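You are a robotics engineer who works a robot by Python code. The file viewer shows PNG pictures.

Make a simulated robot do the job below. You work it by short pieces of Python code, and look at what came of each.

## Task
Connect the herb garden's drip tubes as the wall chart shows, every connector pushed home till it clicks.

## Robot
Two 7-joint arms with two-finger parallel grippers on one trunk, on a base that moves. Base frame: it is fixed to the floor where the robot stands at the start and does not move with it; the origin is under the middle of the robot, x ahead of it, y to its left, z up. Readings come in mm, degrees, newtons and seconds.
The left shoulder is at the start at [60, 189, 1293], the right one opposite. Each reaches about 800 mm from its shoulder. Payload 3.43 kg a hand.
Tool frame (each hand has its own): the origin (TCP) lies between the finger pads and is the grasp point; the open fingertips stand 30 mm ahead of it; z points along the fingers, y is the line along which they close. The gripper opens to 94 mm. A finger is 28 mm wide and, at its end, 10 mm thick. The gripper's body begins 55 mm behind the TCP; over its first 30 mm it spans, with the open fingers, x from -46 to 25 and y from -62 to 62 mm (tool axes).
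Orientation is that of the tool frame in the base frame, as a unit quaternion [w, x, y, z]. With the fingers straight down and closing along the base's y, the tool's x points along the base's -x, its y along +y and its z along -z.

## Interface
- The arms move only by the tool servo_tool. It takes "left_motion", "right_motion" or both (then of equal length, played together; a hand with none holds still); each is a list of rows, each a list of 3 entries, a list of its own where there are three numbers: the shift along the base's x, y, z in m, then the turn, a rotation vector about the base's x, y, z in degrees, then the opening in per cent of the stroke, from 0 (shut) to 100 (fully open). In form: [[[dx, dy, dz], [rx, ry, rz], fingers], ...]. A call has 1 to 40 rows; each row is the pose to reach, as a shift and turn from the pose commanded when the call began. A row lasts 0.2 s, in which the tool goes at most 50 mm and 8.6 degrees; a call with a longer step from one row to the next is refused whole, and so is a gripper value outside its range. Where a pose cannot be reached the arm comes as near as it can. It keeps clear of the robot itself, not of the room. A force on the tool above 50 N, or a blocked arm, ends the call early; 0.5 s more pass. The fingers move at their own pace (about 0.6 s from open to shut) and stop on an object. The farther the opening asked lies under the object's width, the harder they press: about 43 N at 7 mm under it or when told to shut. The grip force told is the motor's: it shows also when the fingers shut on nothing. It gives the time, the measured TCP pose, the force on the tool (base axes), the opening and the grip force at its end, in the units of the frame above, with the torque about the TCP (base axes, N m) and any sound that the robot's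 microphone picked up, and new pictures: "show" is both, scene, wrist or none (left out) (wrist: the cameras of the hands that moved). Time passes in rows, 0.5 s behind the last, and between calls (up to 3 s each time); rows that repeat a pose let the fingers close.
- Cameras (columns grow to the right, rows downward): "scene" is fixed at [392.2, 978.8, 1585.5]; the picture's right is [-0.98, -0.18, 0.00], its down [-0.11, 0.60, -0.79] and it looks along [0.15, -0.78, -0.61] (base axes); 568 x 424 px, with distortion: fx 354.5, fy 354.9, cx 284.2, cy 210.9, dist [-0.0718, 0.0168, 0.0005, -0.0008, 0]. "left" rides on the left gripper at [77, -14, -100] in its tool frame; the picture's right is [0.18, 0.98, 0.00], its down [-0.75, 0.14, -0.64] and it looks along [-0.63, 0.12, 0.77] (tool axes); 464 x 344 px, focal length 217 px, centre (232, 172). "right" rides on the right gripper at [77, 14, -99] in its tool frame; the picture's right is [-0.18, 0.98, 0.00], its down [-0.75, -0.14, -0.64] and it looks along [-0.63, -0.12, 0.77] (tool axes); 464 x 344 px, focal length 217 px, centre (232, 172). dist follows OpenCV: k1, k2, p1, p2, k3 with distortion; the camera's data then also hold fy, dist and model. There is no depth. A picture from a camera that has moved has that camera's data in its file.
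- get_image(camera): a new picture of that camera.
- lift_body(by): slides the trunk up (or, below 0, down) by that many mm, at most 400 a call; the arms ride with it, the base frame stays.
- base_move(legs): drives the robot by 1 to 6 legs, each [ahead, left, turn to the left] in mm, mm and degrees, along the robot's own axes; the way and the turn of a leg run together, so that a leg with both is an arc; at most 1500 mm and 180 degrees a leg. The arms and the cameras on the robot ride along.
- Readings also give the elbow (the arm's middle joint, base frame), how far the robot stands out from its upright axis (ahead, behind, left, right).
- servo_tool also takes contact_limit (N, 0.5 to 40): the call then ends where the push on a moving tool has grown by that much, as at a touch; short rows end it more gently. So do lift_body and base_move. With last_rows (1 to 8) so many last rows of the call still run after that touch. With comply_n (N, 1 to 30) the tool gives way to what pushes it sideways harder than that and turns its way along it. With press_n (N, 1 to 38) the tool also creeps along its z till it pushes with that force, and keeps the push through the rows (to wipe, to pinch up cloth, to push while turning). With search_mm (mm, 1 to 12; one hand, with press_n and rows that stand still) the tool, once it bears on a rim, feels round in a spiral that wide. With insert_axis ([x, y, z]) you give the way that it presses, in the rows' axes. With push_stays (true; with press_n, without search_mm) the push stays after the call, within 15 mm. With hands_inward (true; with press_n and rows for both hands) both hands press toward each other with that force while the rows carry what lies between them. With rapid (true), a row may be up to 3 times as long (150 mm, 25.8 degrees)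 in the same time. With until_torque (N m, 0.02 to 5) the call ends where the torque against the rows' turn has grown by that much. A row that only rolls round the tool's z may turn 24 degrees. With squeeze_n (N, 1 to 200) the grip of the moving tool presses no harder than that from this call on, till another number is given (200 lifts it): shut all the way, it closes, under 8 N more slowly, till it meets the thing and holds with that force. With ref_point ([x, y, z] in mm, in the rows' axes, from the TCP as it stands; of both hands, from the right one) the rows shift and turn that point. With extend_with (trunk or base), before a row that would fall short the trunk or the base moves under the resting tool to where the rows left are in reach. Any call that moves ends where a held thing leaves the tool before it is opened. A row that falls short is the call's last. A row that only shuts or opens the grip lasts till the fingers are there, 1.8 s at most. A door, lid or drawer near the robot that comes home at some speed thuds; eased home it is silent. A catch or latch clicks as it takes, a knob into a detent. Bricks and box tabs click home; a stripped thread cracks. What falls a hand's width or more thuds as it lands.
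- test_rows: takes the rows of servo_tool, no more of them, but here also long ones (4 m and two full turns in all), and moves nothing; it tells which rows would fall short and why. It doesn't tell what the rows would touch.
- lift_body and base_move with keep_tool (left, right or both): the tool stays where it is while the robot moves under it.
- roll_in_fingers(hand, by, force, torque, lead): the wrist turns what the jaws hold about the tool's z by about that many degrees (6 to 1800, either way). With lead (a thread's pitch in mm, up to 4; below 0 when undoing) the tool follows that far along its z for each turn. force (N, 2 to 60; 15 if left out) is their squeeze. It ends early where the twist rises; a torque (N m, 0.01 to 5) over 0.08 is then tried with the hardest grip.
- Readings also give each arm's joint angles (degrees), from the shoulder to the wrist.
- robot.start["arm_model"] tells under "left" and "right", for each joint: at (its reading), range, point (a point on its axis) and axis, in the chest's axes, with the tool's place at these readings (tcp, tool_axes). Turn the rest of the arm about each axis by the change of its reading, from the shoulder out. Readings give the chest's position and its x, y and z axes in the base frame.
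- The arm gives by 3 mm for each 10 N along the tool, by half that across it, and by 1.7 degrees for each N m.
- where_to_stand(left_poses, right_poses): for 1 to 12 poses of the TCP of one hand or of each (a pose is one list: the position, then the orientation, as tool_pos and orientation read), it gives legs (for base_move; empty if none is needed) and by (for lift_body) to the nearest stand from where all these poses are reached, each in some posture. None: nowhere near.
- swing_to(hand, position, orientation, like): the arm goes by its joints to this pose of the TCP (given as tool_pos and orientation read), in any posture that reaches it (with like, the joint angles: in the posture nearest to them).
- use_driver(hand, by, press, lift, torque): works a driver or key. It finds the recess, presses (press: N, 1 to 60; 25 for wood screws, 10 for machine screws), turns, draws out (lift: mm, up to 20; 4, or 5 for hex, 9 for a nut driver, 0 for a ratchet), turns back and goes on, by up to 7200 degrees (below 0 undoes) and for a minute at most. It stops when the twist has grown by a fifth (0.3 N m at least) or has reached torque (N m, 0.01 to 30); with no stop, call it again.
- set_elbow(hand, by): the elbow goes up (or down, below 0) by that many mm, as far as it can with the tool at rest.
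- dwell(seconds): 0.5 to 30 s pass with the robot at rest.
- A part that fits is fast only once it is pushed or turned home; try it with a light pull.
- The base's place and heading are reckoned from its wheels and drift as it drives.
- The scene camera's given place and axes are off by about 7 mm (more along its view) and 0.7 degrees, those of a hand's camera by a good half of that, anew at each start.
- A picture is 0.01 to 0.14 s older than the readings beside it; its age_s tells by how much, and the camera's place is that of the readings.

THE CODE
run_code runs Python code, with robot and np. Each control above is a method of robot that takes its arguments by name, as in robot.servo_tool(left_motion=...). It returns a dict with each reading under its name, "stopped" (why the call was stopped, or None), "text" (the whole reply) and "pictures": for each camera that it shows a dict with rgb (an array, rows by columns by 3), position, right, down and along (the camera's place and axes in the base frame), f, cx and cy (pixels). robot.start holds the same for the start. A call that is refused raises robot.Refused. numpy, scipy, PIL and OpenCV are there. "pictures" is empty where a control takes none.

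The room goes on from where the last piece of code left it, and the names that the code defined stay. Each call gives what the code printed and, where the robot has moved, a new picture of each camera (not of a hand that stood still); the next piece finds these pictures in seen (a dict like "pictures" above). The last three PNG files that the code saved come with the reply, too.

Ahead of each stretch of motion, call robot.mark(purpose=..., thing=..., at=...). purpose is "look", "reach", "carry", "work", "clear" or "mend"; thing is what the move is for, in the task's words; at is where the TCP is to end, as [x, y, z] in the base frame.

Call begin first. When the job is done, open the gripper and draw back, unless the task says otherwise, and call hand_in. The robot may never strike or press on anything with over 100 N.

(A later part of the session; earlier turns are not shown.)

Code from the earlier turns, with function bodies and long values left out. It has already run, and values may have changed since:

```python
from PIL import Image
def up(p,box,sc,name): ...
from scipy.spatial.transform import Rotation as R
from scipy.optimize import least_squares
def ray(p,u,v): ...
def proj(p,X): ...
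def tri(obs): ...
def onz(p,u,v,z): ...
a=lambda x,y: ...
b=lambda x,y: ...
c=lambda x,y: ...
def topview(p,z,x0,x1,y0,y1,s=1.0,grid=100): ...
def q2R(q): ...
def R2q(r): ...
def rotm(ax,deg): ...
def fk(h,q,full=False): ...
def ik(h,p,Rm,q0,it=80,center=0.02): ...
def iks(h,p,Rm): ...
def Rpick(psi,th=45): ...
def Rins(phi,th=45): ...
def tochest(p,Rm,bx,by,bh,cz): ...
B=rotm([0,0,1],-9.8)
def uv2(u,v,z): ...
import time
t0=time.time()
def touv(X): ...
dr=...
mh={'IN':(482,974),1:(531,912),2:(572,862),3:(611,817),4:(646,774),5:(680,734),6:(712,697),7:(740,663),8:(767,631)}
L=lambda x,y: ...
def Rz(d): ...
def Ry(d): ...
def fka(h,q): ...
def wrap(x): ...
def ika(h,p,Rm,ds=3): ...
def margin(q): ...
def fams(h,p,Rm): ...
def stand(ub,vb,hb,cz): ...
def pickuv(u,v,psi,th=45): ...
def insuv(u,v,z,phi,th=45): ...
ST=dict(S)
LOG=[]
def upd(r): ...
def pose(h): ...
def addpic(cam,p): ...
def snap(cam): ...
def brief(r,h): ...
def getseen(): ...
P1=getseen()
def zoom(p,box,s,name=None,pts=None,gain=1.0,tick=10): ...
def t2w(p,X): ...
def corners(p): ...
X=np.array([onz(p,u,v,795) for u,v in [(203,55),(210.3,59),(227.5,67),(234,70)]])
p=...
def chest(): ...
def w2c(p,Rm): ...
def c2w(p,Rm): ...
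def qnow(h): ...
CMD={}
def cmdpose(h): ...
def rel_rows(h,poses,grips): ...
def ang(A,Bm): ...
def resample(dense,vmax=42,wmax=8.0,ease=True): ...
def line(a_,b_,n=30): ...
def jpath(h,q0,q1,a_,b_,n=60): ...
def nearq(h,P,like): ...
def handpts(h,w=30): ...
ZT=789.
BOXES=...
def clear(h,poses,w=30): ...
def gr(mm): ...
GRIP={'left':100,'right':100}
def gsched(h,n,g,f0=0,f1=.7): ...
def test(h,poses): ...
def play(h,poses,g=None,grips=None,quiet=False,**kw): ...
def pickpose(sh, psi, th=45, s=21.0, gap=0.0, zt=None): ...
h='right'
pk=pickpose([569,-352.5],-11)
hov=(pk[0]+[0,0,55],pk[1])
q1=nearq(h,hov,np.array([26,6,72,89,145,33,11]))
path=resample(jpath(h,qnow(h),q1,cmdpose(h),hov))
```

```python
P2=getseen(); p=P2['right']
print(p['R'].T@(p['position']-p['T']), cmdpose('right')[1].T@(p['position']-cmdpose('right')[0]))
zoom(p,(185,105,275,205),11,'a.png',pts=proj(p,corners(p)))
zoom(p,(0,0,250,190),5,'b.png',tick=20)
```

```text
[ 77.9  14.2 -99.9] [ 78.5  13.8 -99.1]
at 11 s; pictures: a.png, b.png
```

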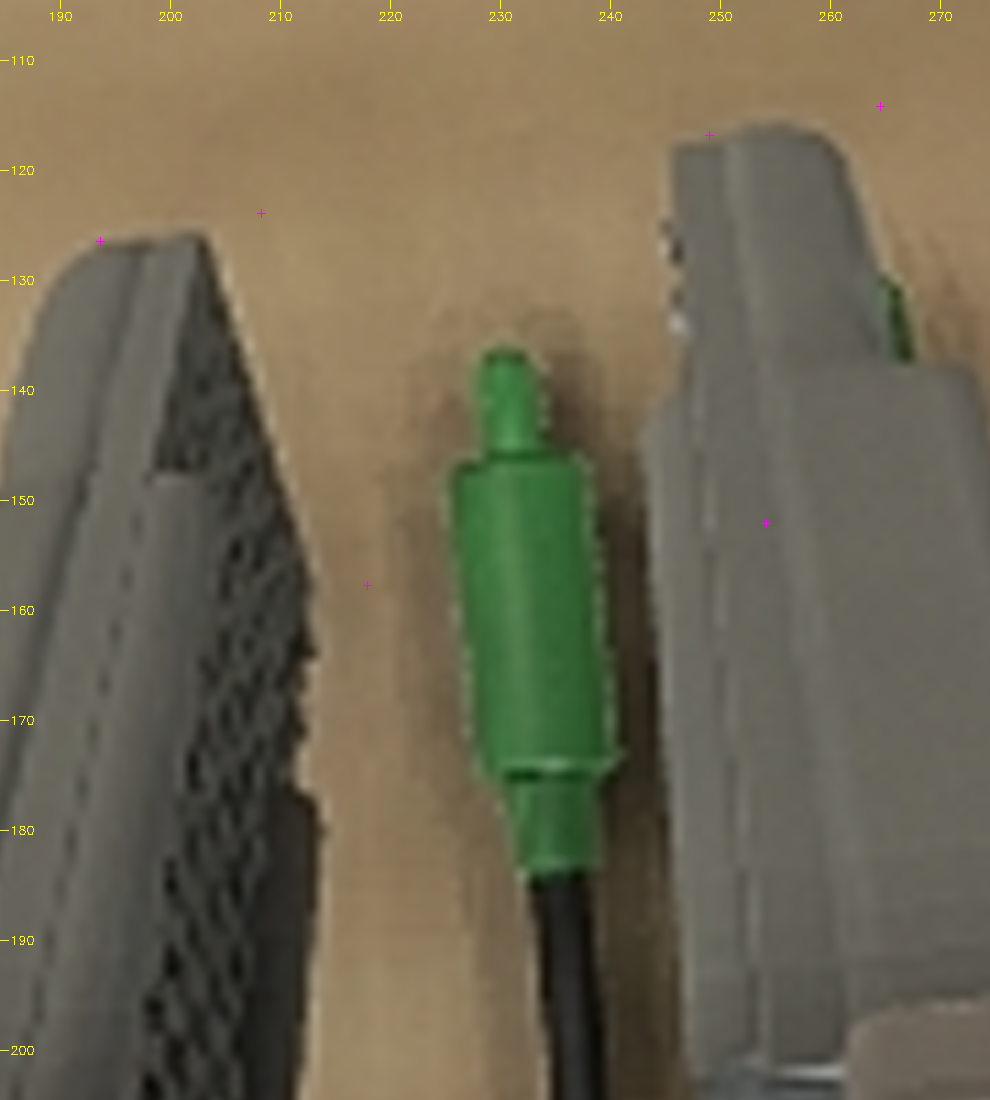

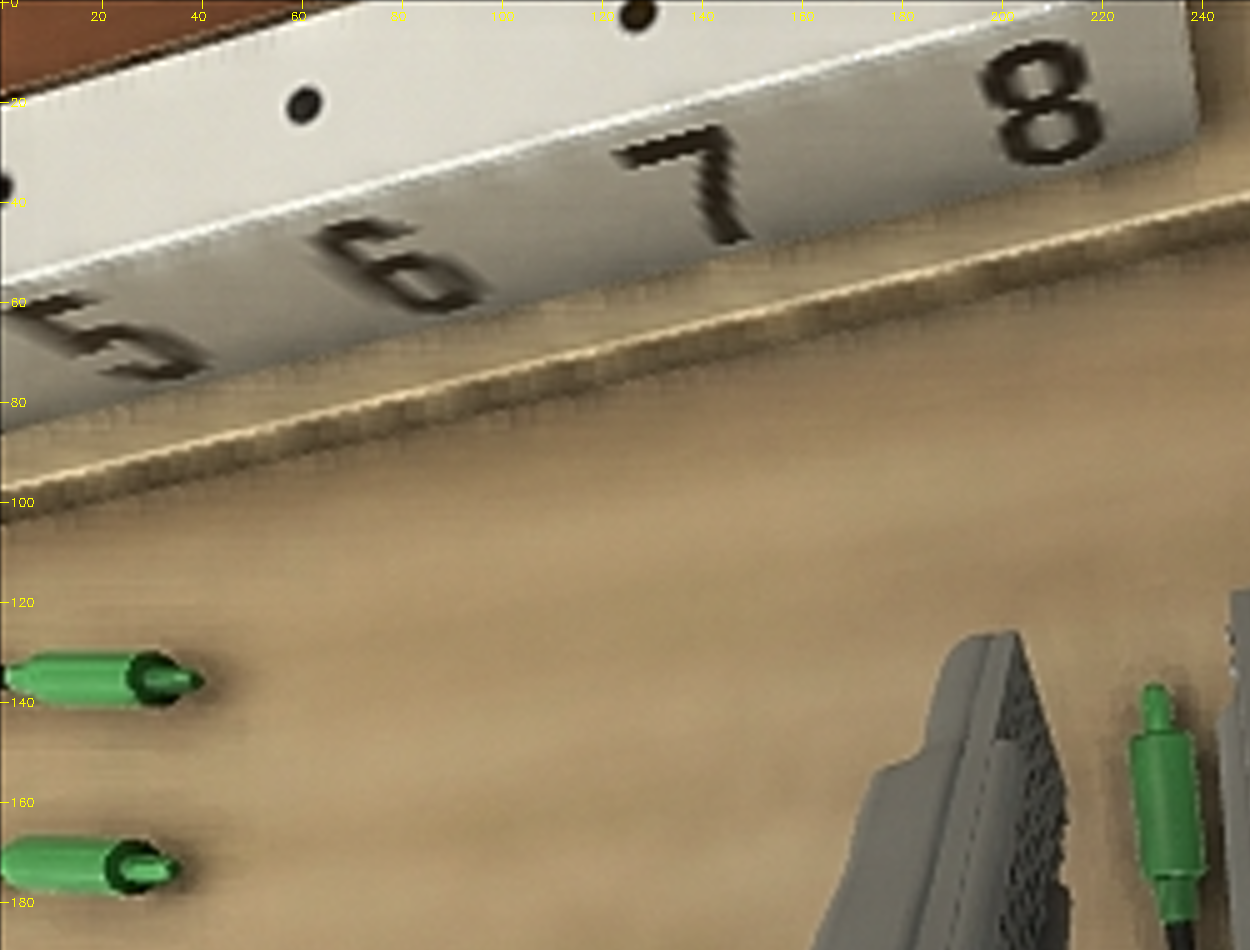

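```python
NOM={'right':np.array([77.2,14.2,-99.7]),'left':np.array([77.2,-14.2,-99.9])}
NR={}
for k,i in (('right',1),('left',2)):
    sg=1 if k=='right' else -1
    M=np.array([[-.1838*sg,.983,0],[-.7537,-.1409*sg,-.6419],[-.631,-.118*sg,.7668]]).T
    U,_,Vt=np.linalg.svd(M); NR[k]=U@Vt
CAL={'right':np.zeros(6),'left':np.zeros(6)}
def toolof(p):
    k=p['cam']; C=np.stack([p['right'],p['down'],p['along']],1); U,_,Vt=np.linalg.svd(C@NR[k].T+p['R']); Rm=U@Vt
    return (p['T']+p['position']-Rm@NOM[k])/2,Rm
def camt(k,cal=None):
    cal=CAL[k] if cal is None else cal
    C=R.from_rotvec(np.radians(cal[3:6])).as_matrix()@NR[k]
    return dict(position=NOM[k]+cal[:3],right=C[:,0],down=C[:,1],along=C[:,2],f=217.4,cx=231.5,cy=171.5)
def cw(p,cal=None,TR=None):
    if p['cam']=='scene': return p
    T,Rm=toolof(p) if TR is None else TR; c_=camt(p['cam'],cal); o=dict(p); o.update(c_)
    o['position']=T+Rm@c_['position']; o['T']=T; o['R']=Rm
    for k in('right','down','along'): o[k]=Rm@c_[k]
    return o
FO={'right':[([14,46.8,30],297.4,108.8),([-14,46.8,30],297.5,146.3),([14,-46.8,30],156.2,134.2),([-14,-46.8,30],170.2,165),([14,13.5,30],245.6,117.8),([14,-13.5,30],203.3,125.6),([-14,-13.5,30],213,157)],
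    'left':[([14,-47,30],156.2,108.3),([-14,-47,30],157.6,145.5),([14,47,30],303.2,133.5),([-14,47,30],289.2,165)]}
for k in FO:
    f=lambda x:np.r_[np.concatenate([(proj(camt(k,x),X)-[u,v])/.5 for X,u,v in FO[k]]),x[:3]/2.5,x[3:]/.3]
    s_=least_squares(f,np.zeros(6)); CAL[k]=s_.x; print(k,np.round(s_.x,2).tolist(),np.round(s_.fun*.5,1))
p=cw(P2['right']); p1=cw(P1['right']); p0=cw(LOG[1])
for z in (790,793,796):
    X=np.array([onz(p,u,v,z) for u,v in [(230.3,136),(231.6,146.6),(234.5,174.4),(235.3,184)]]); print(z,X.tolist()[1],np.linalg.norm(np.diff(X,axis=0),axis=1),np.degrees(np.arctan2(*(X[0]-X[3])[1::-1])))
print(tri([(p,233,160.5),(p1,178,173)]))
print(tri([(p,235.3,184),(p1,174.7,163.3)]))
print('T1 tips',tri([(p,40.5,135.6),(p1,286.5,182)]),tri([(p,35.5,173.3),(p1,289.5,165.3)]))
print('h6',tri([(p,60.3,20.6),(p0,699/3-.5,566/3-.5)]),'h7',tri([(p,127,2.3),(p0,642/3-.5,566/3-.5)]))
zoom(P1['right'],(280,155,320,195),14,'a.png')
```

```text
right [0.64, 2.3, 1.1, -0.12, -0.14, -0.07] [ 0.2  0.  -0.3 -0.3 -0.4 -1.   0.6  0.2 -1.   0.1  0.5 -0.7  0.8  1.7
  0.1  0.5  0.2 -0.2 -0.2 -0.1]
left [-0.84, 1.68, 4.55, -0.04, -0.09, 0.05] [ 0.2 -0.5  0.3  0.6  0.1 -0.7 -0.7  0.7 -0.2  0.3  0.9 -0.1 -0.1  0.1]
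790 [568.2255578931348, -346.9384938781688, 790.0] [10.7 27.6  9.4] -12.625912170823229
793 [567.5510543561072, -347.11889599733644, 793.0] [10.6 27.2  9.2] -12.625912170823176
796 [566.8765508190796, -347.29929811650413, 796.0] [10.4 26.8  9.1] -12.62591217082322
(array([ 553.7, -343.9,  804. ]), [array([-1.4, -0.9]), array([-0.7, -0.4])])
(array([ 532.5, -339. ,  802.1]), [array([-1.2, -0.7]), array([-0.7, -0.3])])
T1 tips (array([ 650.6, -155.4,  799.6]), [array([-2.7, -1.9]), array([-0.7, -1.2])]) (array([ 611.4, -141.7,  800.4]), [array([-1.6, -0.9]), array([-0.5, -0.7])])
h6 (array([ 714.6, -243.7,  842. ]), [array([-0.7, -1.4]), array([ 0. , -0.3])]) h7 (array([ 705.7, -305.2,  840. ]), [array([-0.3, -0.9]), array([ 0. , -0.2])])
at 11 s; pictures: a.png
```

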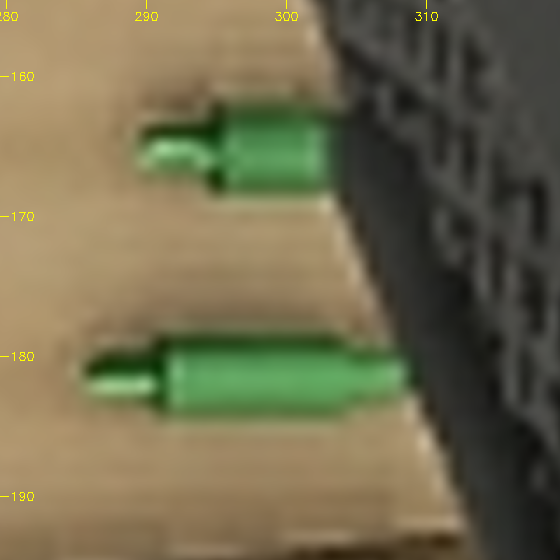

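```python
h='right'
pk=pickpose([567.0,-347.2],-12.6,s=21.5)
path=resample(line(cmdpose(h),(pk[0]+[0,0,14],pk[1])),vmax=20)
r=play(h,path)
path=resample(line(cmdpose(h),(pk[0]+[0,0,-8],pk[1])),vmax=1.3,ease=False)
r=play(h,path,contact_limit=3)
p_,R_=pose(h); print('corner',p_+R_@[-14,0,30])
```

```text
t 12.2 stop None | pos [537.1, -339.7, 832.4] uv [ 587.1 -243.3  832.4] F [-0.4, -0.1, -0.3] w 27.0 grip 0.0 q [24.1, 21.2, 44.0, 110.9, 156.7, 41.1, 2.4]
    right joints allow a turn about the tool's z of: [170.0, -180.0]
    err [ 2.1  0.3 -1.7] 0.5
t 13.5 stop stopped in row 4 (right hand): the force on the tool changed by as much as was asked; the commanded pose now lies on the row's line, as far along as the tool got | pos [535.5, -340.7, 831.7] uv [ 585.7 -244.6  831.7] F [0.8, -0.8, 0.5] w 27.0 grip 0.0 q [24.1, 21.4, 44.2, 110.7, 156.8, 41.4, 2.3]
    right joints allow a turn about the tool's z of: [170.0, -180.0] / stopped in row 4 (right hand): the force on the tool changed by as much as was asked; the commanded pose now lies on the row's line, as far along as the tool got
    err [ 0.5 -0.7 19.6] 0.5
corner [ 546.4 -343.   800.5]
at 14 s; pictures: scene, right
```

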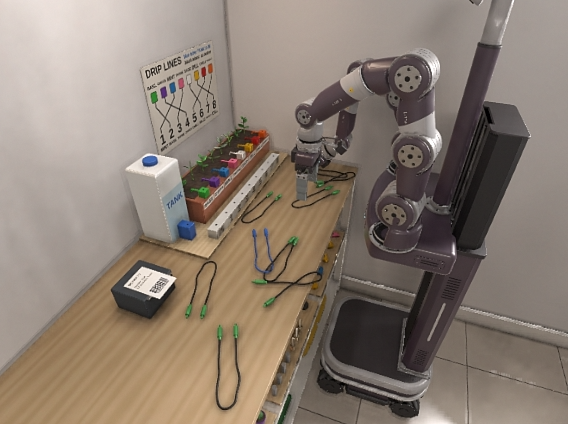

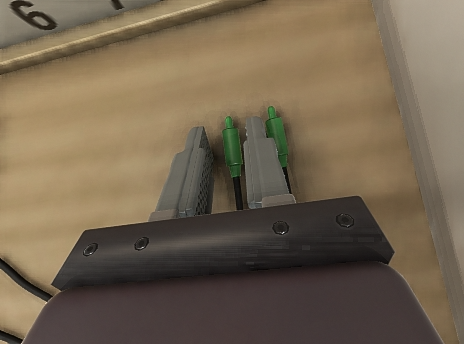

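```python
P3=getseen(); p=cw(P3['right'])
zoom(p,(185,100,300,205),10,'a.png',pts=proj(p,corners(p)))
print(p['T'],p['T']+p['R']@[-14,0,30])
```

```text
[ 535.7 -340.8  831.9] [ 546.6 -343.   800.7]
at 14 s; pictures: a.png
```

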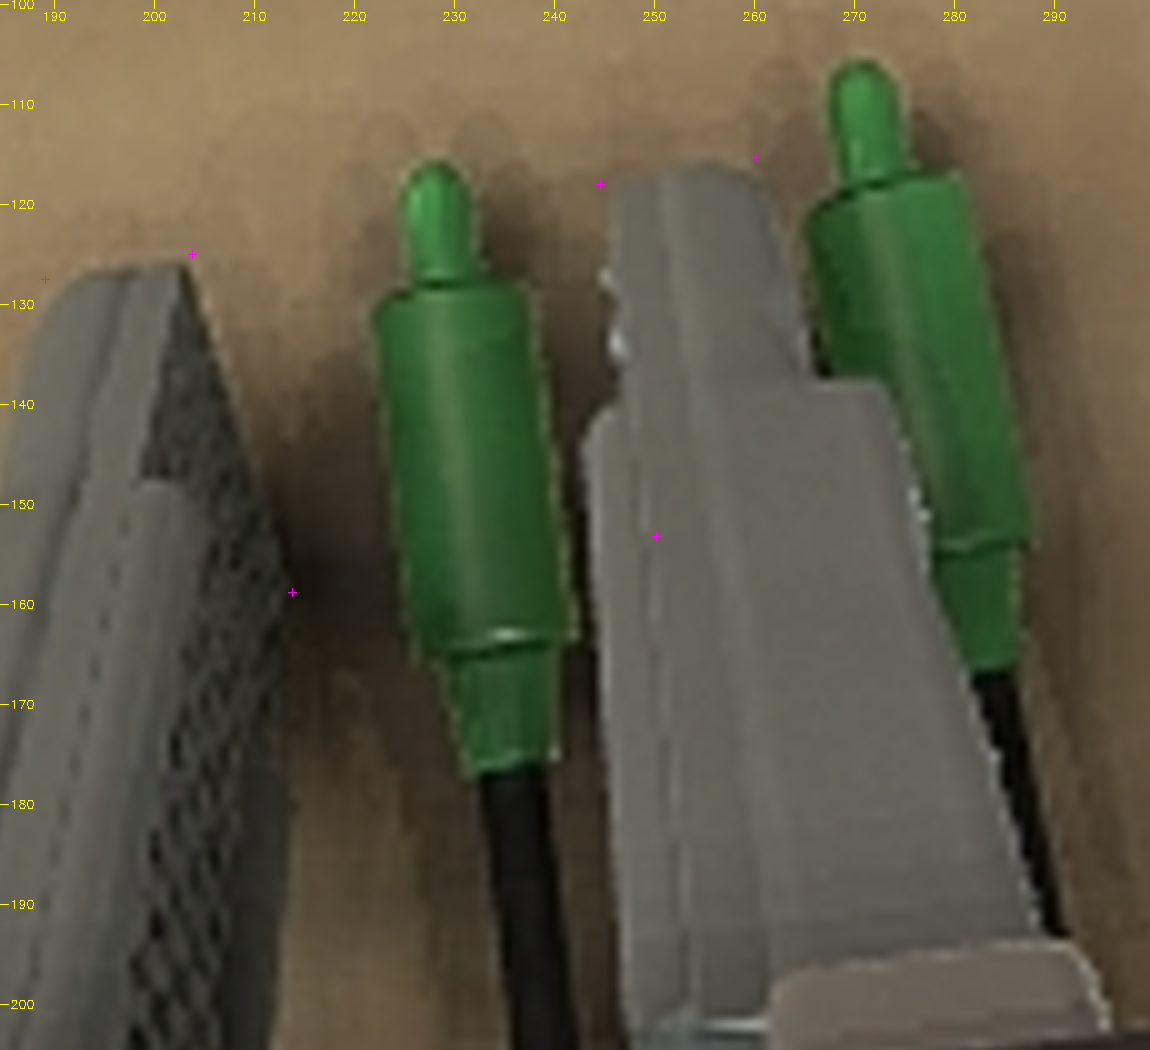

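```python
ZT=800.3; BOXES['table'][1][2]=ZT
p=cw(P3['right'])
X=np.array([onz(p,u,v,ZT+5.5) for u,v in [(228,115.4),(229.7,129),(234.2,164.3),(235.8,176.4)]]); print(X,np.linalg.norm(np.diff(X,axis=0),axis=1),np.degrees(np.arctan2(*(X[0]-X[3])[1::-1])))
print('tool frame',(X-p['T'])@p['R'])
print('dia',np.linalg.norm(onz(p,223.5,147.5,ZT+5.5)-onz(p,239.8,145.5,ZT+5.5)),'tip dia',np.linalg.norm(onz(p,225,122.5,ZT+5.5)-onz(p,232.2,121.7,ZT+5.5)))
pk2=pickpose(X[1],np.degrees(np.arctan2(*(X[0]-X[3])[1::-1])),s=20.5); print(pk2[0]-p['T'],ang(pk2[1],p['R']))
```

```text
[[ 574.2 -350.8  805.8]
 [ 564.4 -348.6  805.8]
 [ 539.5 -343.   805.8]
 [ 531.1 -341.1  805.8]] [10.  25.5  8.6] -12.69781009777907
tool frame [[  9.9   1.7  46.5]
 [  2.8   1.6  39.5]
 [-15.3   1.4  21.5]
 [-21.4   1.4  15.5]]
dia 11.687086737638475 tip dia 5.212193291564925
[-2.3 -0.8 -0.5] 0.5322708955558261
at 14 s; pictures: none, as the robot has not moved
```

```python
h='right'
c0=cmdpose(h); tgt=(c0[0]+[-2.4,-0.6,0.0],c0[1])
r=play(h,[tgt]*4,grips=[gr(20),0,0,0])
robot.mark(purpose='carry',thing='first black tube, connector for PARSLEY',at=[float(x) for x in insuv(831,-322,925,-30)[0]])
path=resample(line(cmdpose(h),(tgt[0]+[0,10,70],tgt[1])),vmax=25)
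r=play(h,path)
p=cw(snap('right')); zoom(p,(185,100,300,205),10,'a.png',pts=proj(p,corners(p)))
```

```text
t 14.6 stop None | pos [534.0, -340.4, 831.8] uv [ 584.1 -244.5  831.8] F [-0.3, -0.2, 0.2] w 10.4 grip 43.1 q [24.2, 21.1, 44.4, 111.1, 157.3, 41.6, 2.1]
    right joints allow a turn about the tool's z of: [170.0, -180.0]
    err [0.9 0.9 0.1] 0.52
t 15.8 stop None | pos [534.1, -330.4, 900.7] uv [ 582.5 -234.7  900.7] F [-0.5, 0.4, -0.5] w 10.4 grip 43.3 q [22.3, 9.1, 38.0, 119.5, 154.0, 32.3, 8.5]
    right joints allow a turn about the tool's z of: [160.0, -200.0]
    err [ 1.   0.9 -1. ] 0.49
at 16 s; pictures: scene, right, a.png
```

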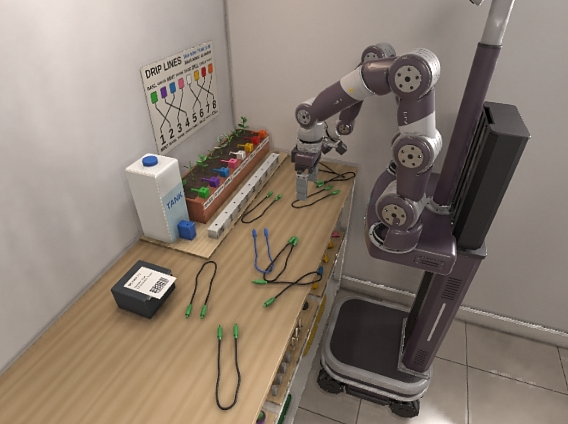

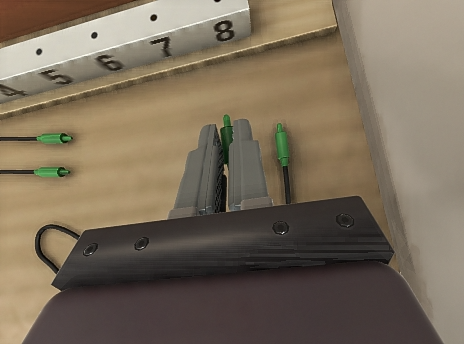

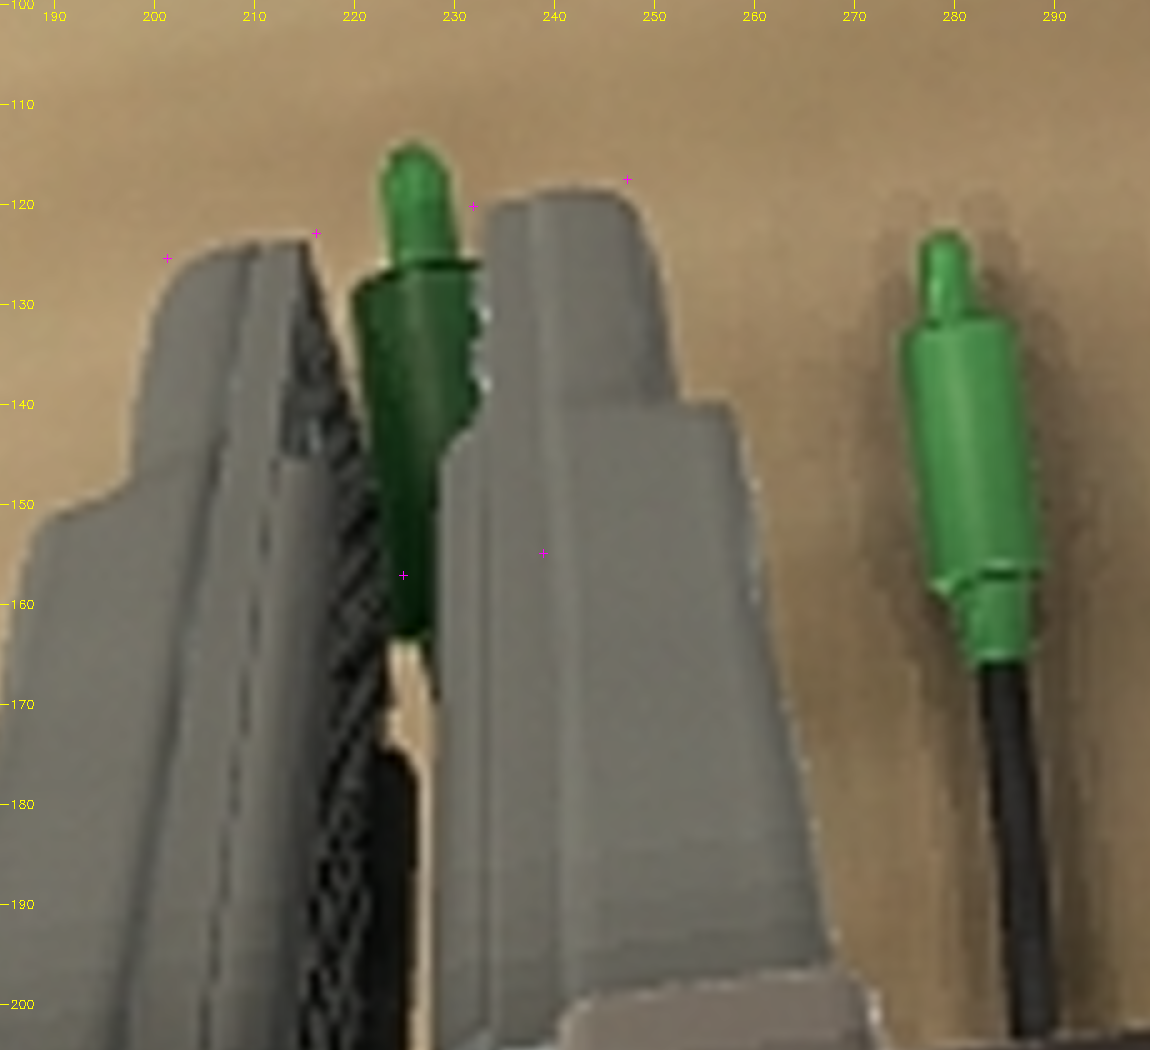

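```python
h='right'; P4=getseen()
def inspose_uv(u,v,ztip,phi,th=45,tip=(10.5,0,47.5)):
    Rm=Rins(phi-9.8,th); return uv2(u,v,ztip)-Rm@np.array(tip),Rm
hi=inspose_uv(680,-170,1020,-20)
print(fams(h,*w2c(*hi)))
q1=nearq(h,hi,np.array([0,0,40,80,-35,30,40])); print(q1)
D=jpath(h,qnow(h),q1,cmdpose(h),hi)
path=resample(D); print(len(path),clear(h,path))
for p_,R_ in path[::3]: print(touv(p_),np.round(touv(R_@[.707,0,.707]),2).tolist())
print(test(h,path))
path2=resample(line(cmdpose(h),hi)); print(len(path2),test(h,path2))
for p_,R_ in path2[::3]: print(touv(p_),np.round(touv(R_@[.707,0,.707]),2).tolist())
```

```text
[([-3, 11, 3, 119, -75, 17, 91], 27), ([-3, 11, 3, 119, 105, -17, -89], 27)]
[ -2.9  -3.1  29.4 102.7 -63.3  18.   78.7]
24 {}
[ 584.9 -225.2  904.4] [1.0, 0.02, -0.01]
[ 588.5 -168.3  916.4] [0.91, 0.41, -0.04]
[ 574.2 -131.6  921.7] [0.69, 0.71, -0.14]
[ 557.4 -121.1  924.6] [0.4, 0.86, -0.32]
[ 552.5 -132.1  931.9] [0.13, 0.84, -0.53]
[ 566.3 -152.4  950.7] [-0.06, 0.67, -0.74]
[ 596.9 -168.1  984.5] [-0.13, 0.42, -0.9]
[ 636.  -168.4 1032.7] [-0.07, 0.13, -0.99]
every row is in reach
22 every row is in reach
[ 583.5 -233.9  905.5] [1.0, 0.0, -0.01]
[ 594.  -223.3  928.3] [0.95, 0.28, -0.11]
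[ 604.5 -212.6  951. ] [0.83, 0.49, -0.28]
[ 615.1 -201.9  973.8] [0.64, 0.6, -0.48]
[ 625.6 -191.3  996.5] [0.43, 0.58, -0.69]
[ 636.1 -180.6 1019.3] [0.23, 0.46, -0.86]
[ 646.6 -169.9 1042. ] [0.08, 0.23, -0.97]
[ 655.4 -161.1 1061. ] [-0.0, 0.0, -1.0]
at 16 s; pictures: scene
```

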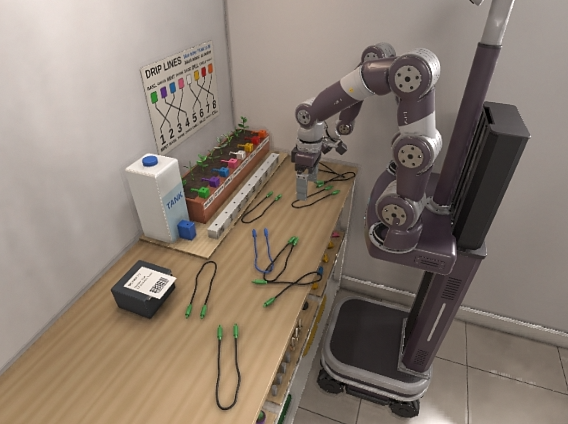

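```python
r=play(h,path2)
for k in ('scene','left'): snap(k)
zoom(LOG[-2],(230,70,380,230),7,'a.png'); zoom(LOG[-1],(0,0,464,344),2,'b.png',tick=50)
```

```text
t 20.8 stop None | pos [619.3, -268.5, 1060.7] uv [ 656.  -159.2 1060.7] F [0.0, -0.2, -0.9] w 10.4 grip 43.3 q [-3.0, -1.7, 26.7, 104.8, 115.7, -17.6, -100.1]
    right joints allow a turn about the tool's z of: [290.0, -80.0]
    err [ 0.9  1.8 -0.3] 0.38
at 21 s; pictures: scene, right, a.png, b.png
```

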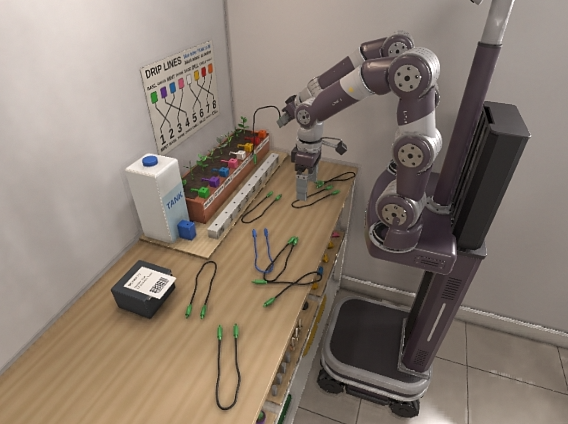

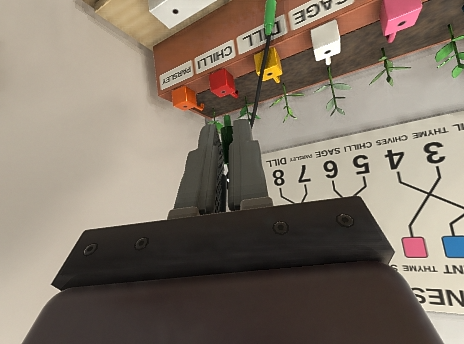

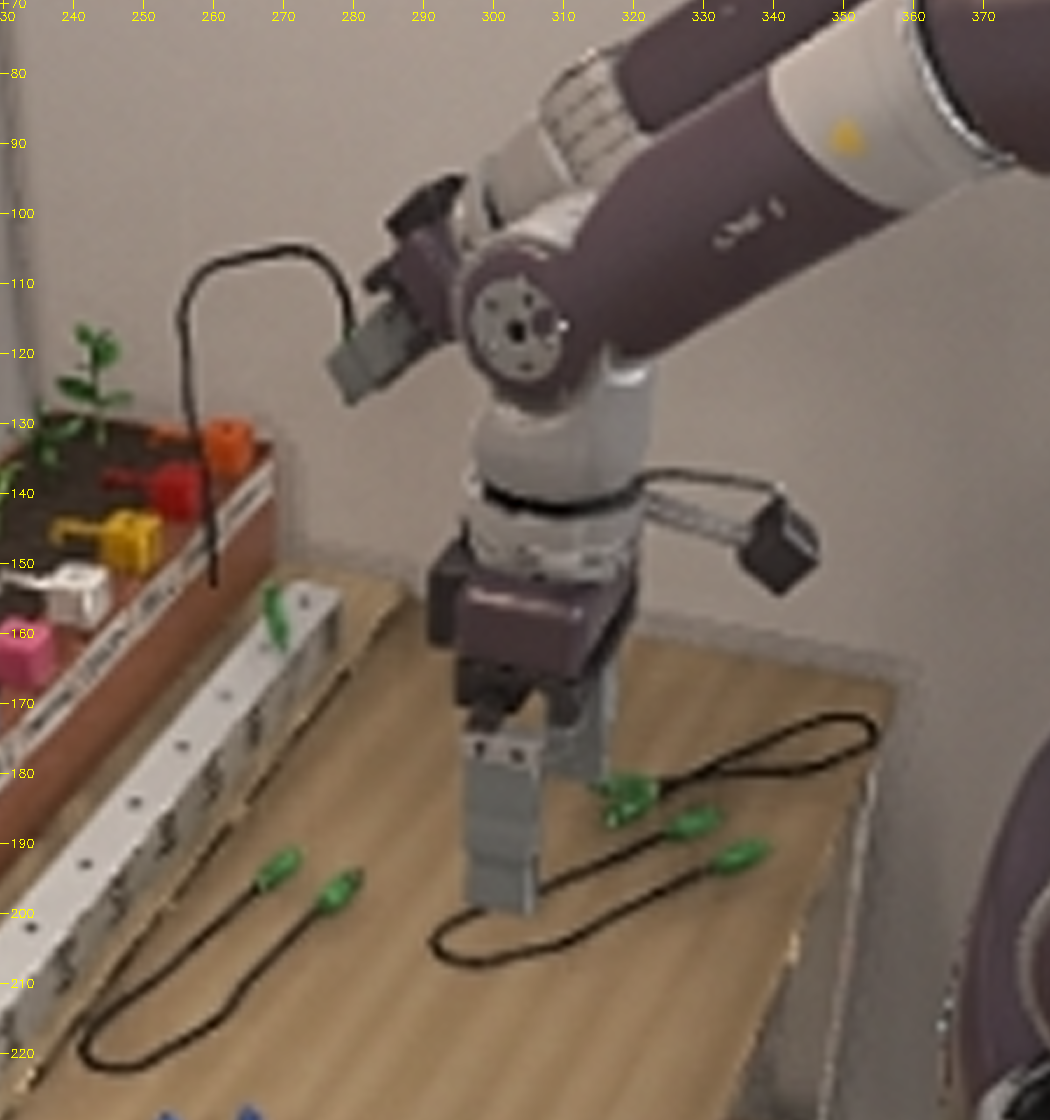

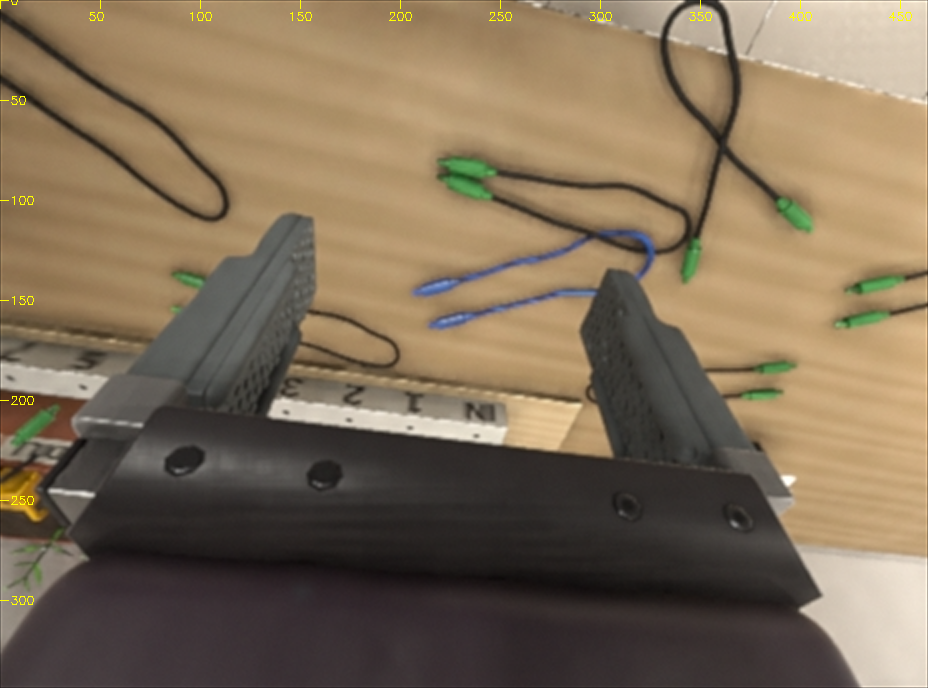

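```python
P5=getseen()
A_=[snap('scene') for i in range(3)]; B_=[snap('right') for i in range(2)]
Image.fromarray(np.hstack([zoom(p,(240,95,295,180),7) for p in [P5['scene']]+A_])).save('a.png')
Image.fromarray(zoom(B_[-1],(130,0,464,330),4,tick=20)).save('b.png')
Image.fromarray(zoom(B_[-1],(160,60,290,170),10,tick=10)).save('c.png')
print(robot.get_image(camera='scene')['text'])
```

```text
taken
at 25 s; pictures: a.png, b.png, c.png
```

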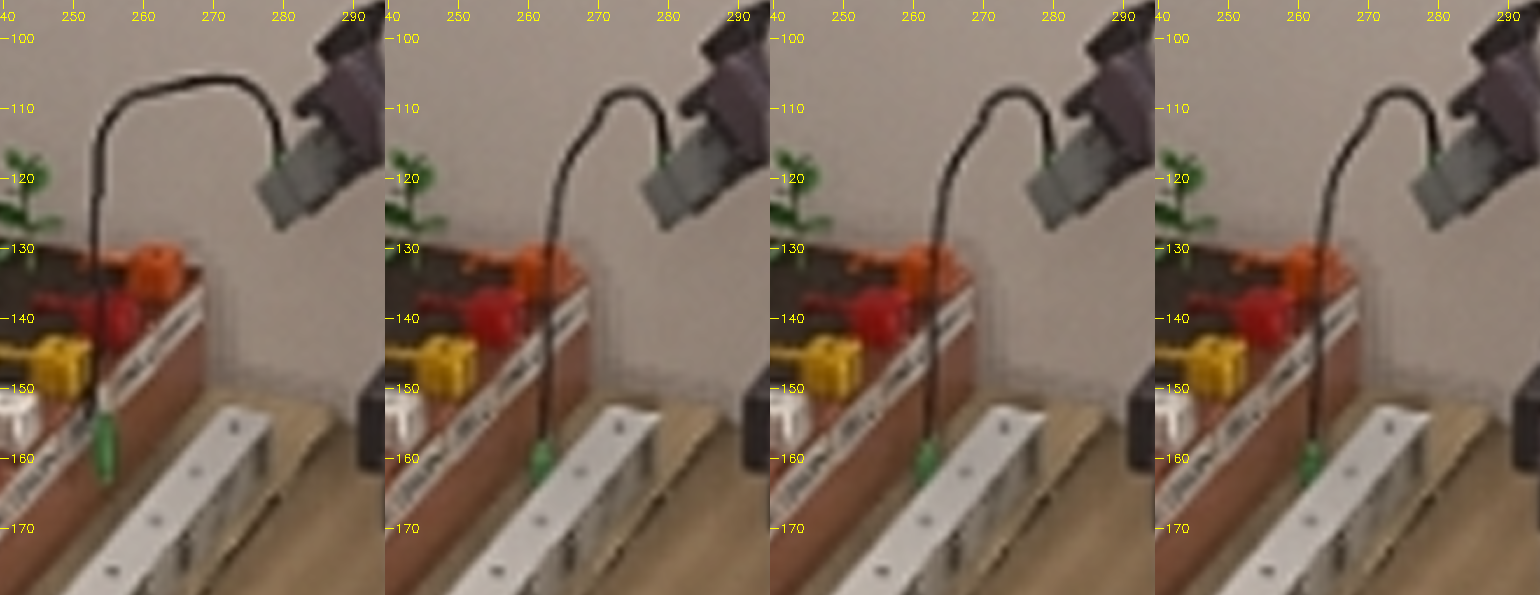

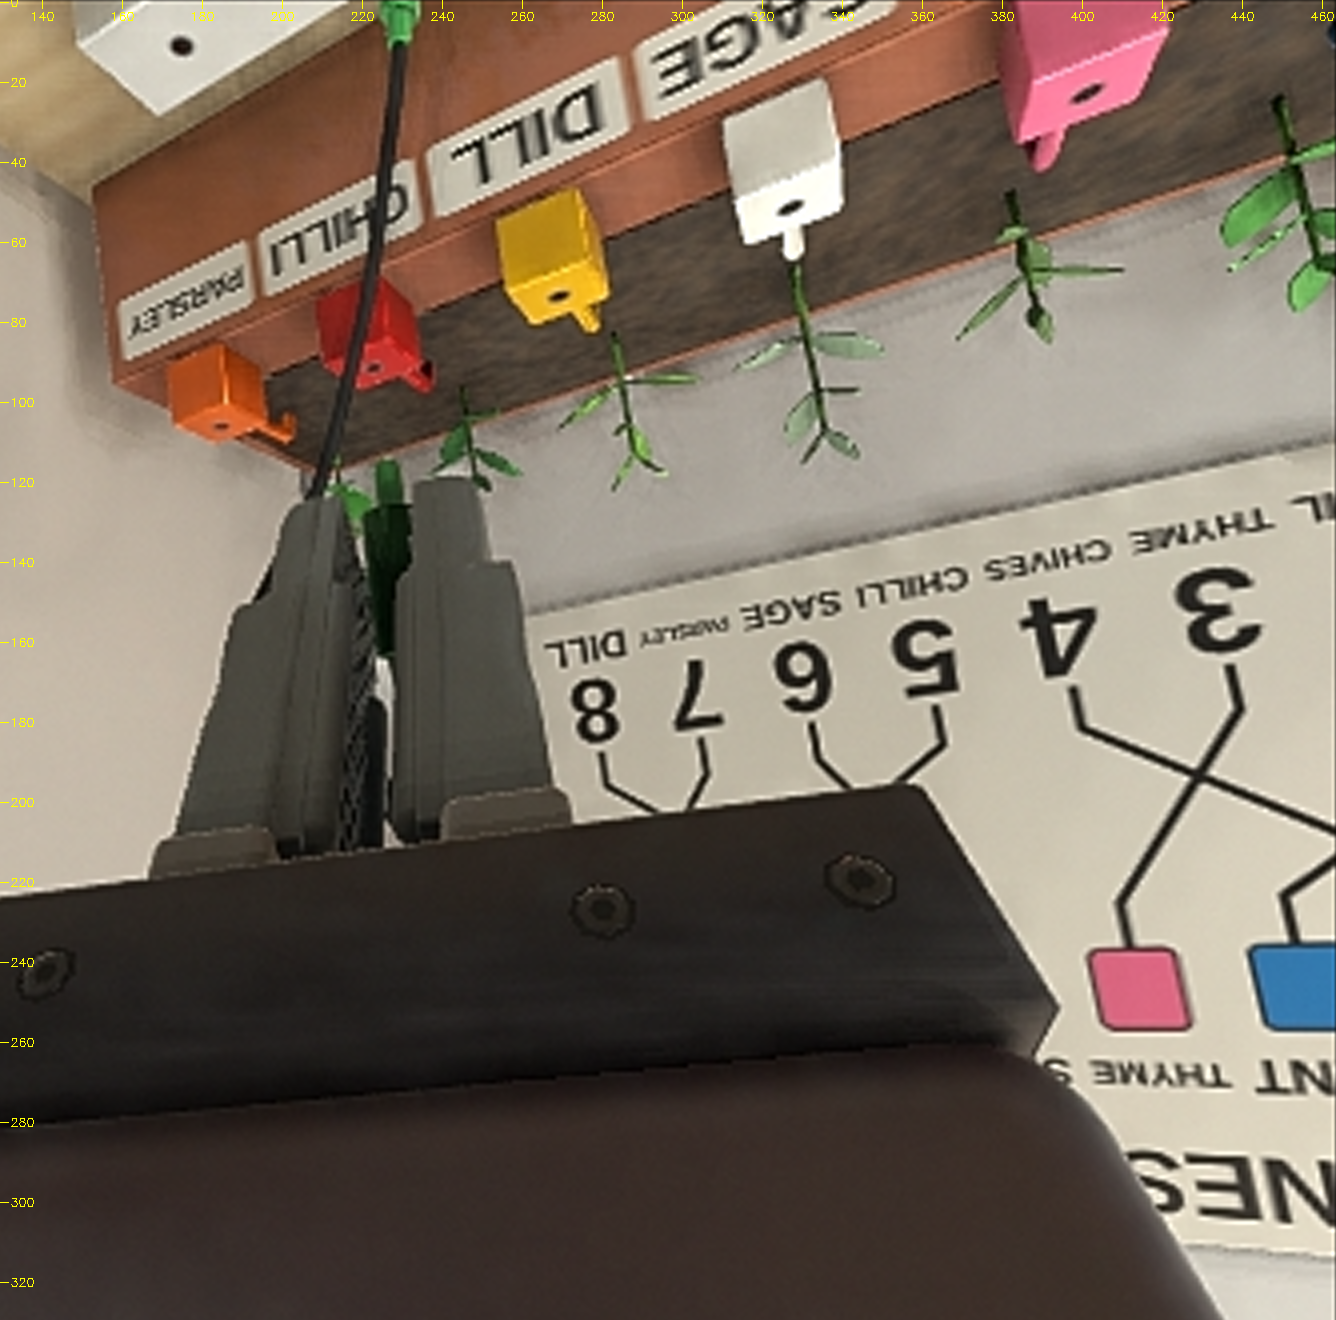

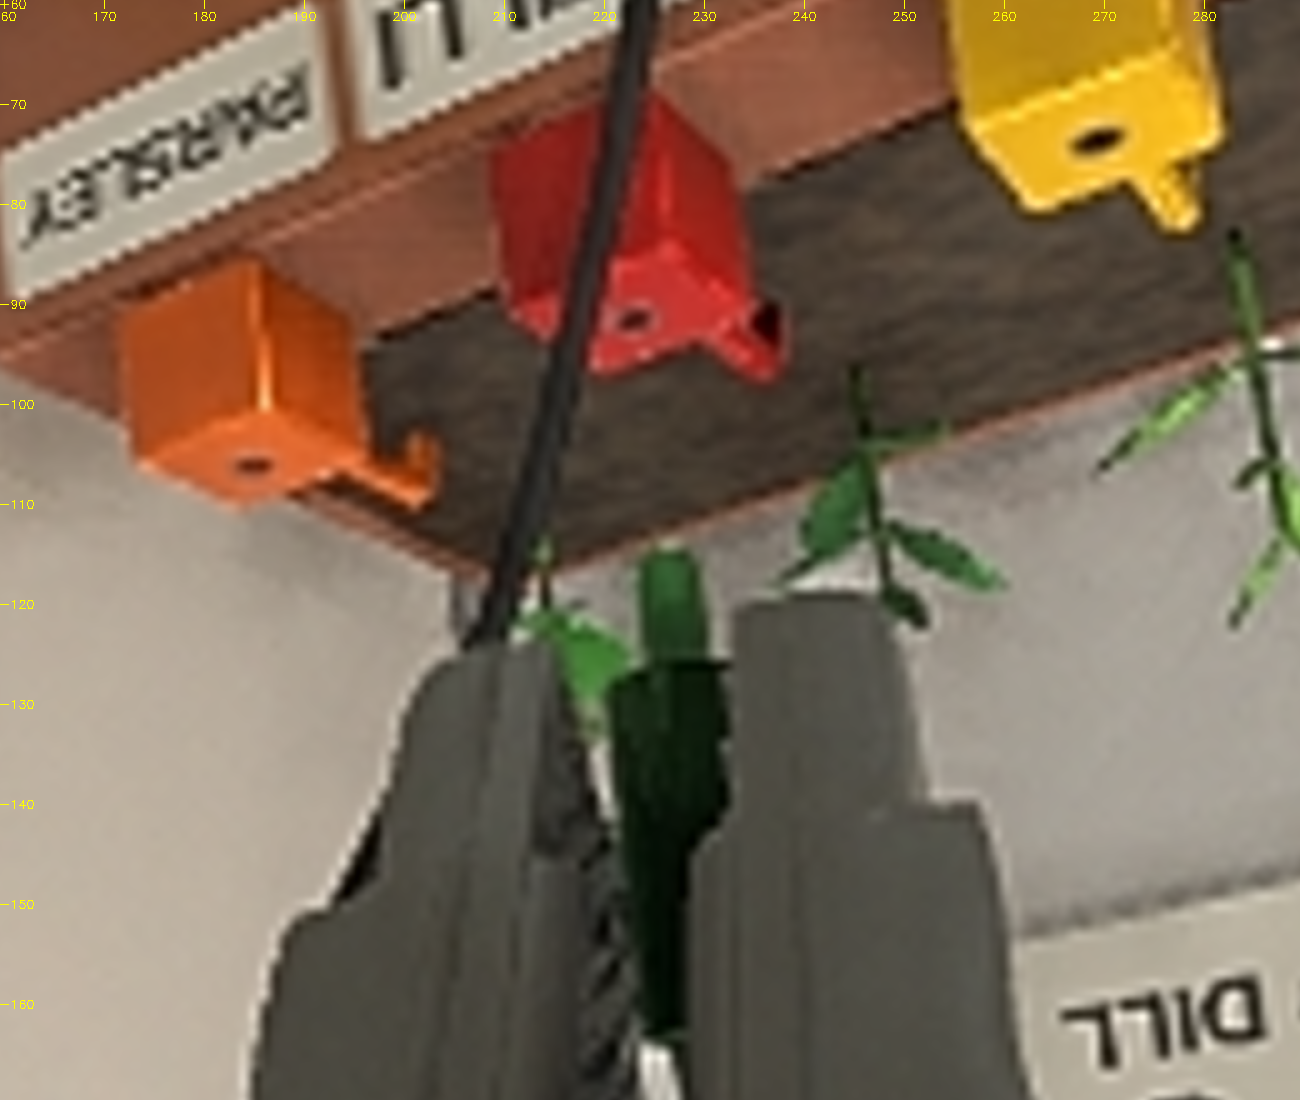

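```python
def blob(p,u,v,r=4,dark=True):
    g=p['rgb'].astype(float).sum(2); u0,v0=int(round(u)),int(round(v))
    y0,x0=max(0,v0-r),max(0,u0-r); W=g[y0:v0+r+1,x0:u0+r+1]
    bg=np.percentile(W,55); w=np.clip(bg-W-.25*(bg-W.min()),0,None)
    yy,xx=np.mgrid[:W.shape[0],:W.shape[1]]
    return float((w*xx).sum()/w.sum()+x0),float((w*yy).sum()/w.sum()+y0)
pB=B_[-1]; p=cw(pB)
print('B tail',touv(tri([(p,229,10),(A_[-1],262,157.5)])[0]),tri([(p,229,10),(A_[-1],262,157.5)])[1])
OBS={}
def ob(n,p,u,v,r=None):
    if r: u,v=blob(p,u,v,r)
    OBS.setdefault(n,[]).append((p['id'],u,v)); return u,v
print(ob('orange',pB,184.5,105.7,2),ob('red',pB,222.7,91.2,2),ob('yellow',pB,269,73.2,3),ob('white',pB,327,51.2,4),ob('pink',pB,401,22.7,5),ob('p8',pB,175,11,4))
p4=P4['right']
print(ob('p8',p4,217,0.5),ob('p7',p4,153.5,17.5,5),ob('p6',p4,94,35,5),ob('p5',p4,38.5,51.5,5))
OBS['p8'].pop()
print(ob('p6',P2['right'],60.3,20.6,5))
for n,(x,y) in dict(p8=(585,567),p7=(642,566),p6=(699,566),p5=(757,565),p4=(815,565),p3=(873,564)).items(): ob(n,LOG[1],x/3-.5,y/3-.5,2)
for n,xy in dr.items(): ob(n,LOG[0],*a(*xy)[1:])
for n,xy in mh.items(): ob('p%s'%n,LOG[0],*a(*xy)[1:])
for n,o in OBS.items():
    if len(o)>1:
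        X,r_=tri([(cw(LOG[i]),u,v) for i,u,v in o]); print(n,touv(X),[x.tolist() for x in r_])
        o2=[(cw(LOG[i]),u,v) for i,u,v in o if i>0]
        if len(o2)>1: print('    hand only',touv(tri(o2)[0]))
```

```text
B tail [ 774.9 -190.7  851.2] [array([-0.5, -2. ]), array([-0.3, -0.4])]
(184.97530013776816, 106.0427081283212) (222.973474801061, 91.54452444107616) (269.33924000787556, 73.60257924788344) (327.2137223974763, 51.475376796354716) (401.66114320462145, 23.354920441876963) (174.95978167193334, 11.150100545820166)
(217, 0.5) (153.21461039616963, 17.275217681165277) (93.8484677570972, 34.88259071253995) (38.594806895046915, 51.35271656120445)
(60.396263266509436, 20.650280070754718)
orange [ 821.9 -306.8  919.6] [[0.1, -4.1], [-0.1, -1.5]]
red [ 822.9 -236.   919.4] [[-0.0, -4.1], [-0.3, -1.3]]
yellow [ 822.3 -164.   920.6] [[0.1, -3.5], [-0.3, -1.0]]
white [824.  -91.8 919.7] [[0.3, -3.7], [-0.4, -0.9]]
pink [824.1 -19.  920.2] [[0.8, -4.0], [-0.4, -0.8]]
p8 [ 747.3 -246.5  839.9] [[2.4, -4.7], [-1.0, -0.4], [-0.3, -1.1]]
    hand only [ 729.8 -238.6  861.7]
p7 [ 746.2 -181.1  839.2] [[-0.6, 0.2], [-0.2, -0.6], [-0.3, -0.3]]
    hand only [ 749.2 -180.9  837.6]
p6 [ 744.9 -118.6  840.8] [[-0.8, -0.1], [0.5, 0.2], [-0.1, -0.6], [-0.3, -0.3]]
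    hand only [ 745.9 -118.4  840.8]
p5 [745.3 -55.9 841. ] [[-1.1, -0.7], [-0.1, -0.6], [-0.2, -0.2]]
    hand only [746.7 -55.4 840.5]
p4 [745.4   7.5 842.1] [[0.0, -0.4], [-0.2, -0.3]]
p3 [745.   69.8 842.3] [[0.0, -0.4], [-0.2, -0.3]]
at 25 s; pictures: none, as the robot has not moved
```

```python
from scipy.sparse import lil_matrix
EPOCH={}   # picture id -> base epoch
def epoch(p):
    b_=np.array(p['base'])
    for i,e in enumerate(EPB):
        if np.linalg.norm(b_[:2]-e[:2])<6 and abs(b_[2]-e[2])<1: best=i
    return best
EPB=[np.array(LOG[0]['base']),np.array(P1['right']['base'])]
r1,r2,r4,l1=P1['right'],P2['right'],P4['right'],P1['left']
for n,o in dict(t_T3a=[c(573,433),b(536,119),(r1,178,173),(r2,233,160.5),(P3['right'],232,146.6)],
  t_T2a=[(r1,218.8,63),c(689,259),b(663,209),L(252,130)],t_T2b=[(r1,208.3,90.3),c(663,297),b(636,191),L(220,163)],
  t_T1a=[(r1,286.3,182),(r2,40.5,135.6)],t_T1b=[(r1,289.3,165.5),(r2,35.7,173.3)],
  t_T6=[b(359,567),c(1274,356),L(819,436),(l1,346,129)],t_bl1=[b(337,372),L(610,461),(l1,225,160)],t_bl2=[b(384,368),L(602,428),(l1,218,143.5)],
  t_T7a=[b(75,682),c(1360,476),(l1,381.5,197)],t_T7b=[b(134,685),c(1369,445),(l1,387,183.3)],t_T8a=[b(199,768),(l1,432.5,159)],t_T8b=[b(263,763),(l1,438,141.7)]).items():
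    OBS[n]=[(p['id'],u,v) for p,u,v in o]
ob('p1',LOG[2],*L(560,555)[1:],2); ob('pIN',LOG[2],*L(621,571)[1:],2); ob('p2',LOG[2],*L(503,540)[1:],2); ob('p8',LOG[2],*L(110,437)[1:],2)
ob('tank',LOG[0],*a(338,972)[1:])
DN=['green','purple','blue','pink','white','yellow','red','orange']
SP0=dict(u=747,v=0,yaw=0,pp=62.5,zp=842,vin=260,du=80,dv=-70,dp=71,zd=912,tu=828,tv=305,tz=856)
def sock(n,s):
    if n=='pIN': du,dv,z=0,s['vin'],s['zp']
    elif n[0]=='p' and n[1].isdigit(): du,dv,z=0,(4-int(n[1]))*s['pp'],s['zp']
    elif n=='tank': return uv2(s['tu'],s['tv'],s['tz'])
    else: du,dv,z=s['du'],s['dv']+(3.5-DN.index(n))*s['dp'],s['zd']
    return uv2(s['u'],s['v'],z)+Rz(s['yaw']-9.8)@np.array([du,dv,0])
def scenecam(x):
    o=dict(LOG[0]); Q=R.from_rotvec(np.radians(x[3:6])).as_matrix(); o['position']=o['position']+x[:3]
    for k in('right','down','along'): o[k]=Q@o[k]
    return o
SC=scenecam(np.zeros(6)); SK=dict(SP0); EOFF={}
def ba(verbose=True):
    global SC,SK,EOFF,PP
    ids=sorted({i for o in OBS.values() for i,_,_ in o if LOG[i]['cam']!='scene'}); tn=[n for n in OBS if n.startswith('t_')]
    ne=len(EPB); keys=list(SP0); TO={i:toolof(LOG[i]) for i in ids}
    t0={n:onz(cw(LOG[OBS[n][0][0]]),*OBS[n][0][1:],806)[:2] for n in tn}
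    def un(x):
        k=0; d={}
        for nm,n in(('sc',6),('right',6),('left',6),('ep',3*ne),('s',len(keys)),('pp',6*len(ids)),('t',2*len(tn))): d[nm]=x[k:k+n]; k+=n
        return d
    def f(x,rep=False):
        d=un(x); s={k:SP0[k]+d['s'][i] for i,k in enumerate(keys)}; ep=d['ep'].reshape(-1,3); pp=d['pp'].reshape(-1,6); cams={}
        for j,i in enumerate(ids):
            T,Rm=TO[i]; e=ep[epoch(LOG[i])]; bc=np.r_[LOG[i]['base'][:2],0]; Q=Rz(e[2])
            T=Q@(T-bc)+bc+[e[0],e[1],0]+pp[j,:3]; Rm=R.from_rotvec(np.radians(pp[j,3:])).as_matrix()@Q@Rm
            cams[i]=cw(LOG[i],d[LOG[i]['cam']],(T,Rm))
        scn=scenecam(d['sc']); res=[]
        for n,o in OBS.items():
            X=np.r_[t0[n]+d['t'][2*tn.index(n):][:2],ZT+5.8] if n in tn else sock(n,s)
            rr=[(proj(cams.get(i,scn),X)-[u,v]) for i,u,v in o]
            if rep and np.abs(rr).max()>1.0: print(n,[(i,np.round(x_,1).tolist()) for (i,_,_),x_ in zip(o,rr)])
            res+=[x_/(.7 if n in tn else .35) for x_ in rr]
        for k in FO: res+=[(proj(camt(k,d[k]),X)-[u,v])/.7 for X,u,v in FO[k]]
        res+=[d['sc']/[8,8,8,.6,.6,.6],d['right']/[3,3,3,.35,.35,.35],d['left']/[3,3,3,.35,.35,.35],(ep[:-1]/[10,10,1]).ravel(),ep[-1]*100,(pp/[.6,.6,.6,.15,.15,.15]).ravel(),d['s']/30]
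        return np.concatenate(res)
    n=18+3*ne+len(keys)+6*len(ids)+2*len(tn)
    sol=least_squares(f,np.zeros(n),loss='soft_l1',f_scale=2,max_nfev=15); d=un(sol.x)
    if verbose: f(sol.x,True)
    SC=scenecam(d['sc']); CAL['right']=d['right']; CAL['left']=d['left']; SK={k:SP0[k]+d['s'][i] for i,k in enumerate(keys)}; EOFF=d['ep'].reshape(-1,3)
    PP={i:d['pp'].reshape(-1,6)[j] for j,i in enumerate(ids)}
    for k in('sc','right','left','ep'): print(k,np.round(d[k],2).tolist())
    print({k:round(float(v),1) for k,v in SK.items()},'cost',round(sol.cost,1))
t0=time.time(); ba(); print(time.time()-t0)
def cs(p): return dict(p,**{k:SC[k] for k in('position','right','down','along')}) if p['cam']=='scene' else cw(p)
print('B tail',touv(tri([(cs(pB),229,10),(cs(A_[-1]),262,157.5)])[0]))
```

```text
Traceback (most recent call last):
  File "code24", line 16, in <module>
    OBS[n]=[(p['id'],u,v) for p,u,v in o]
             ~^^^^^^
KeyError: 'id'
at 25 s; pictures: none, as the robot has not moved
```

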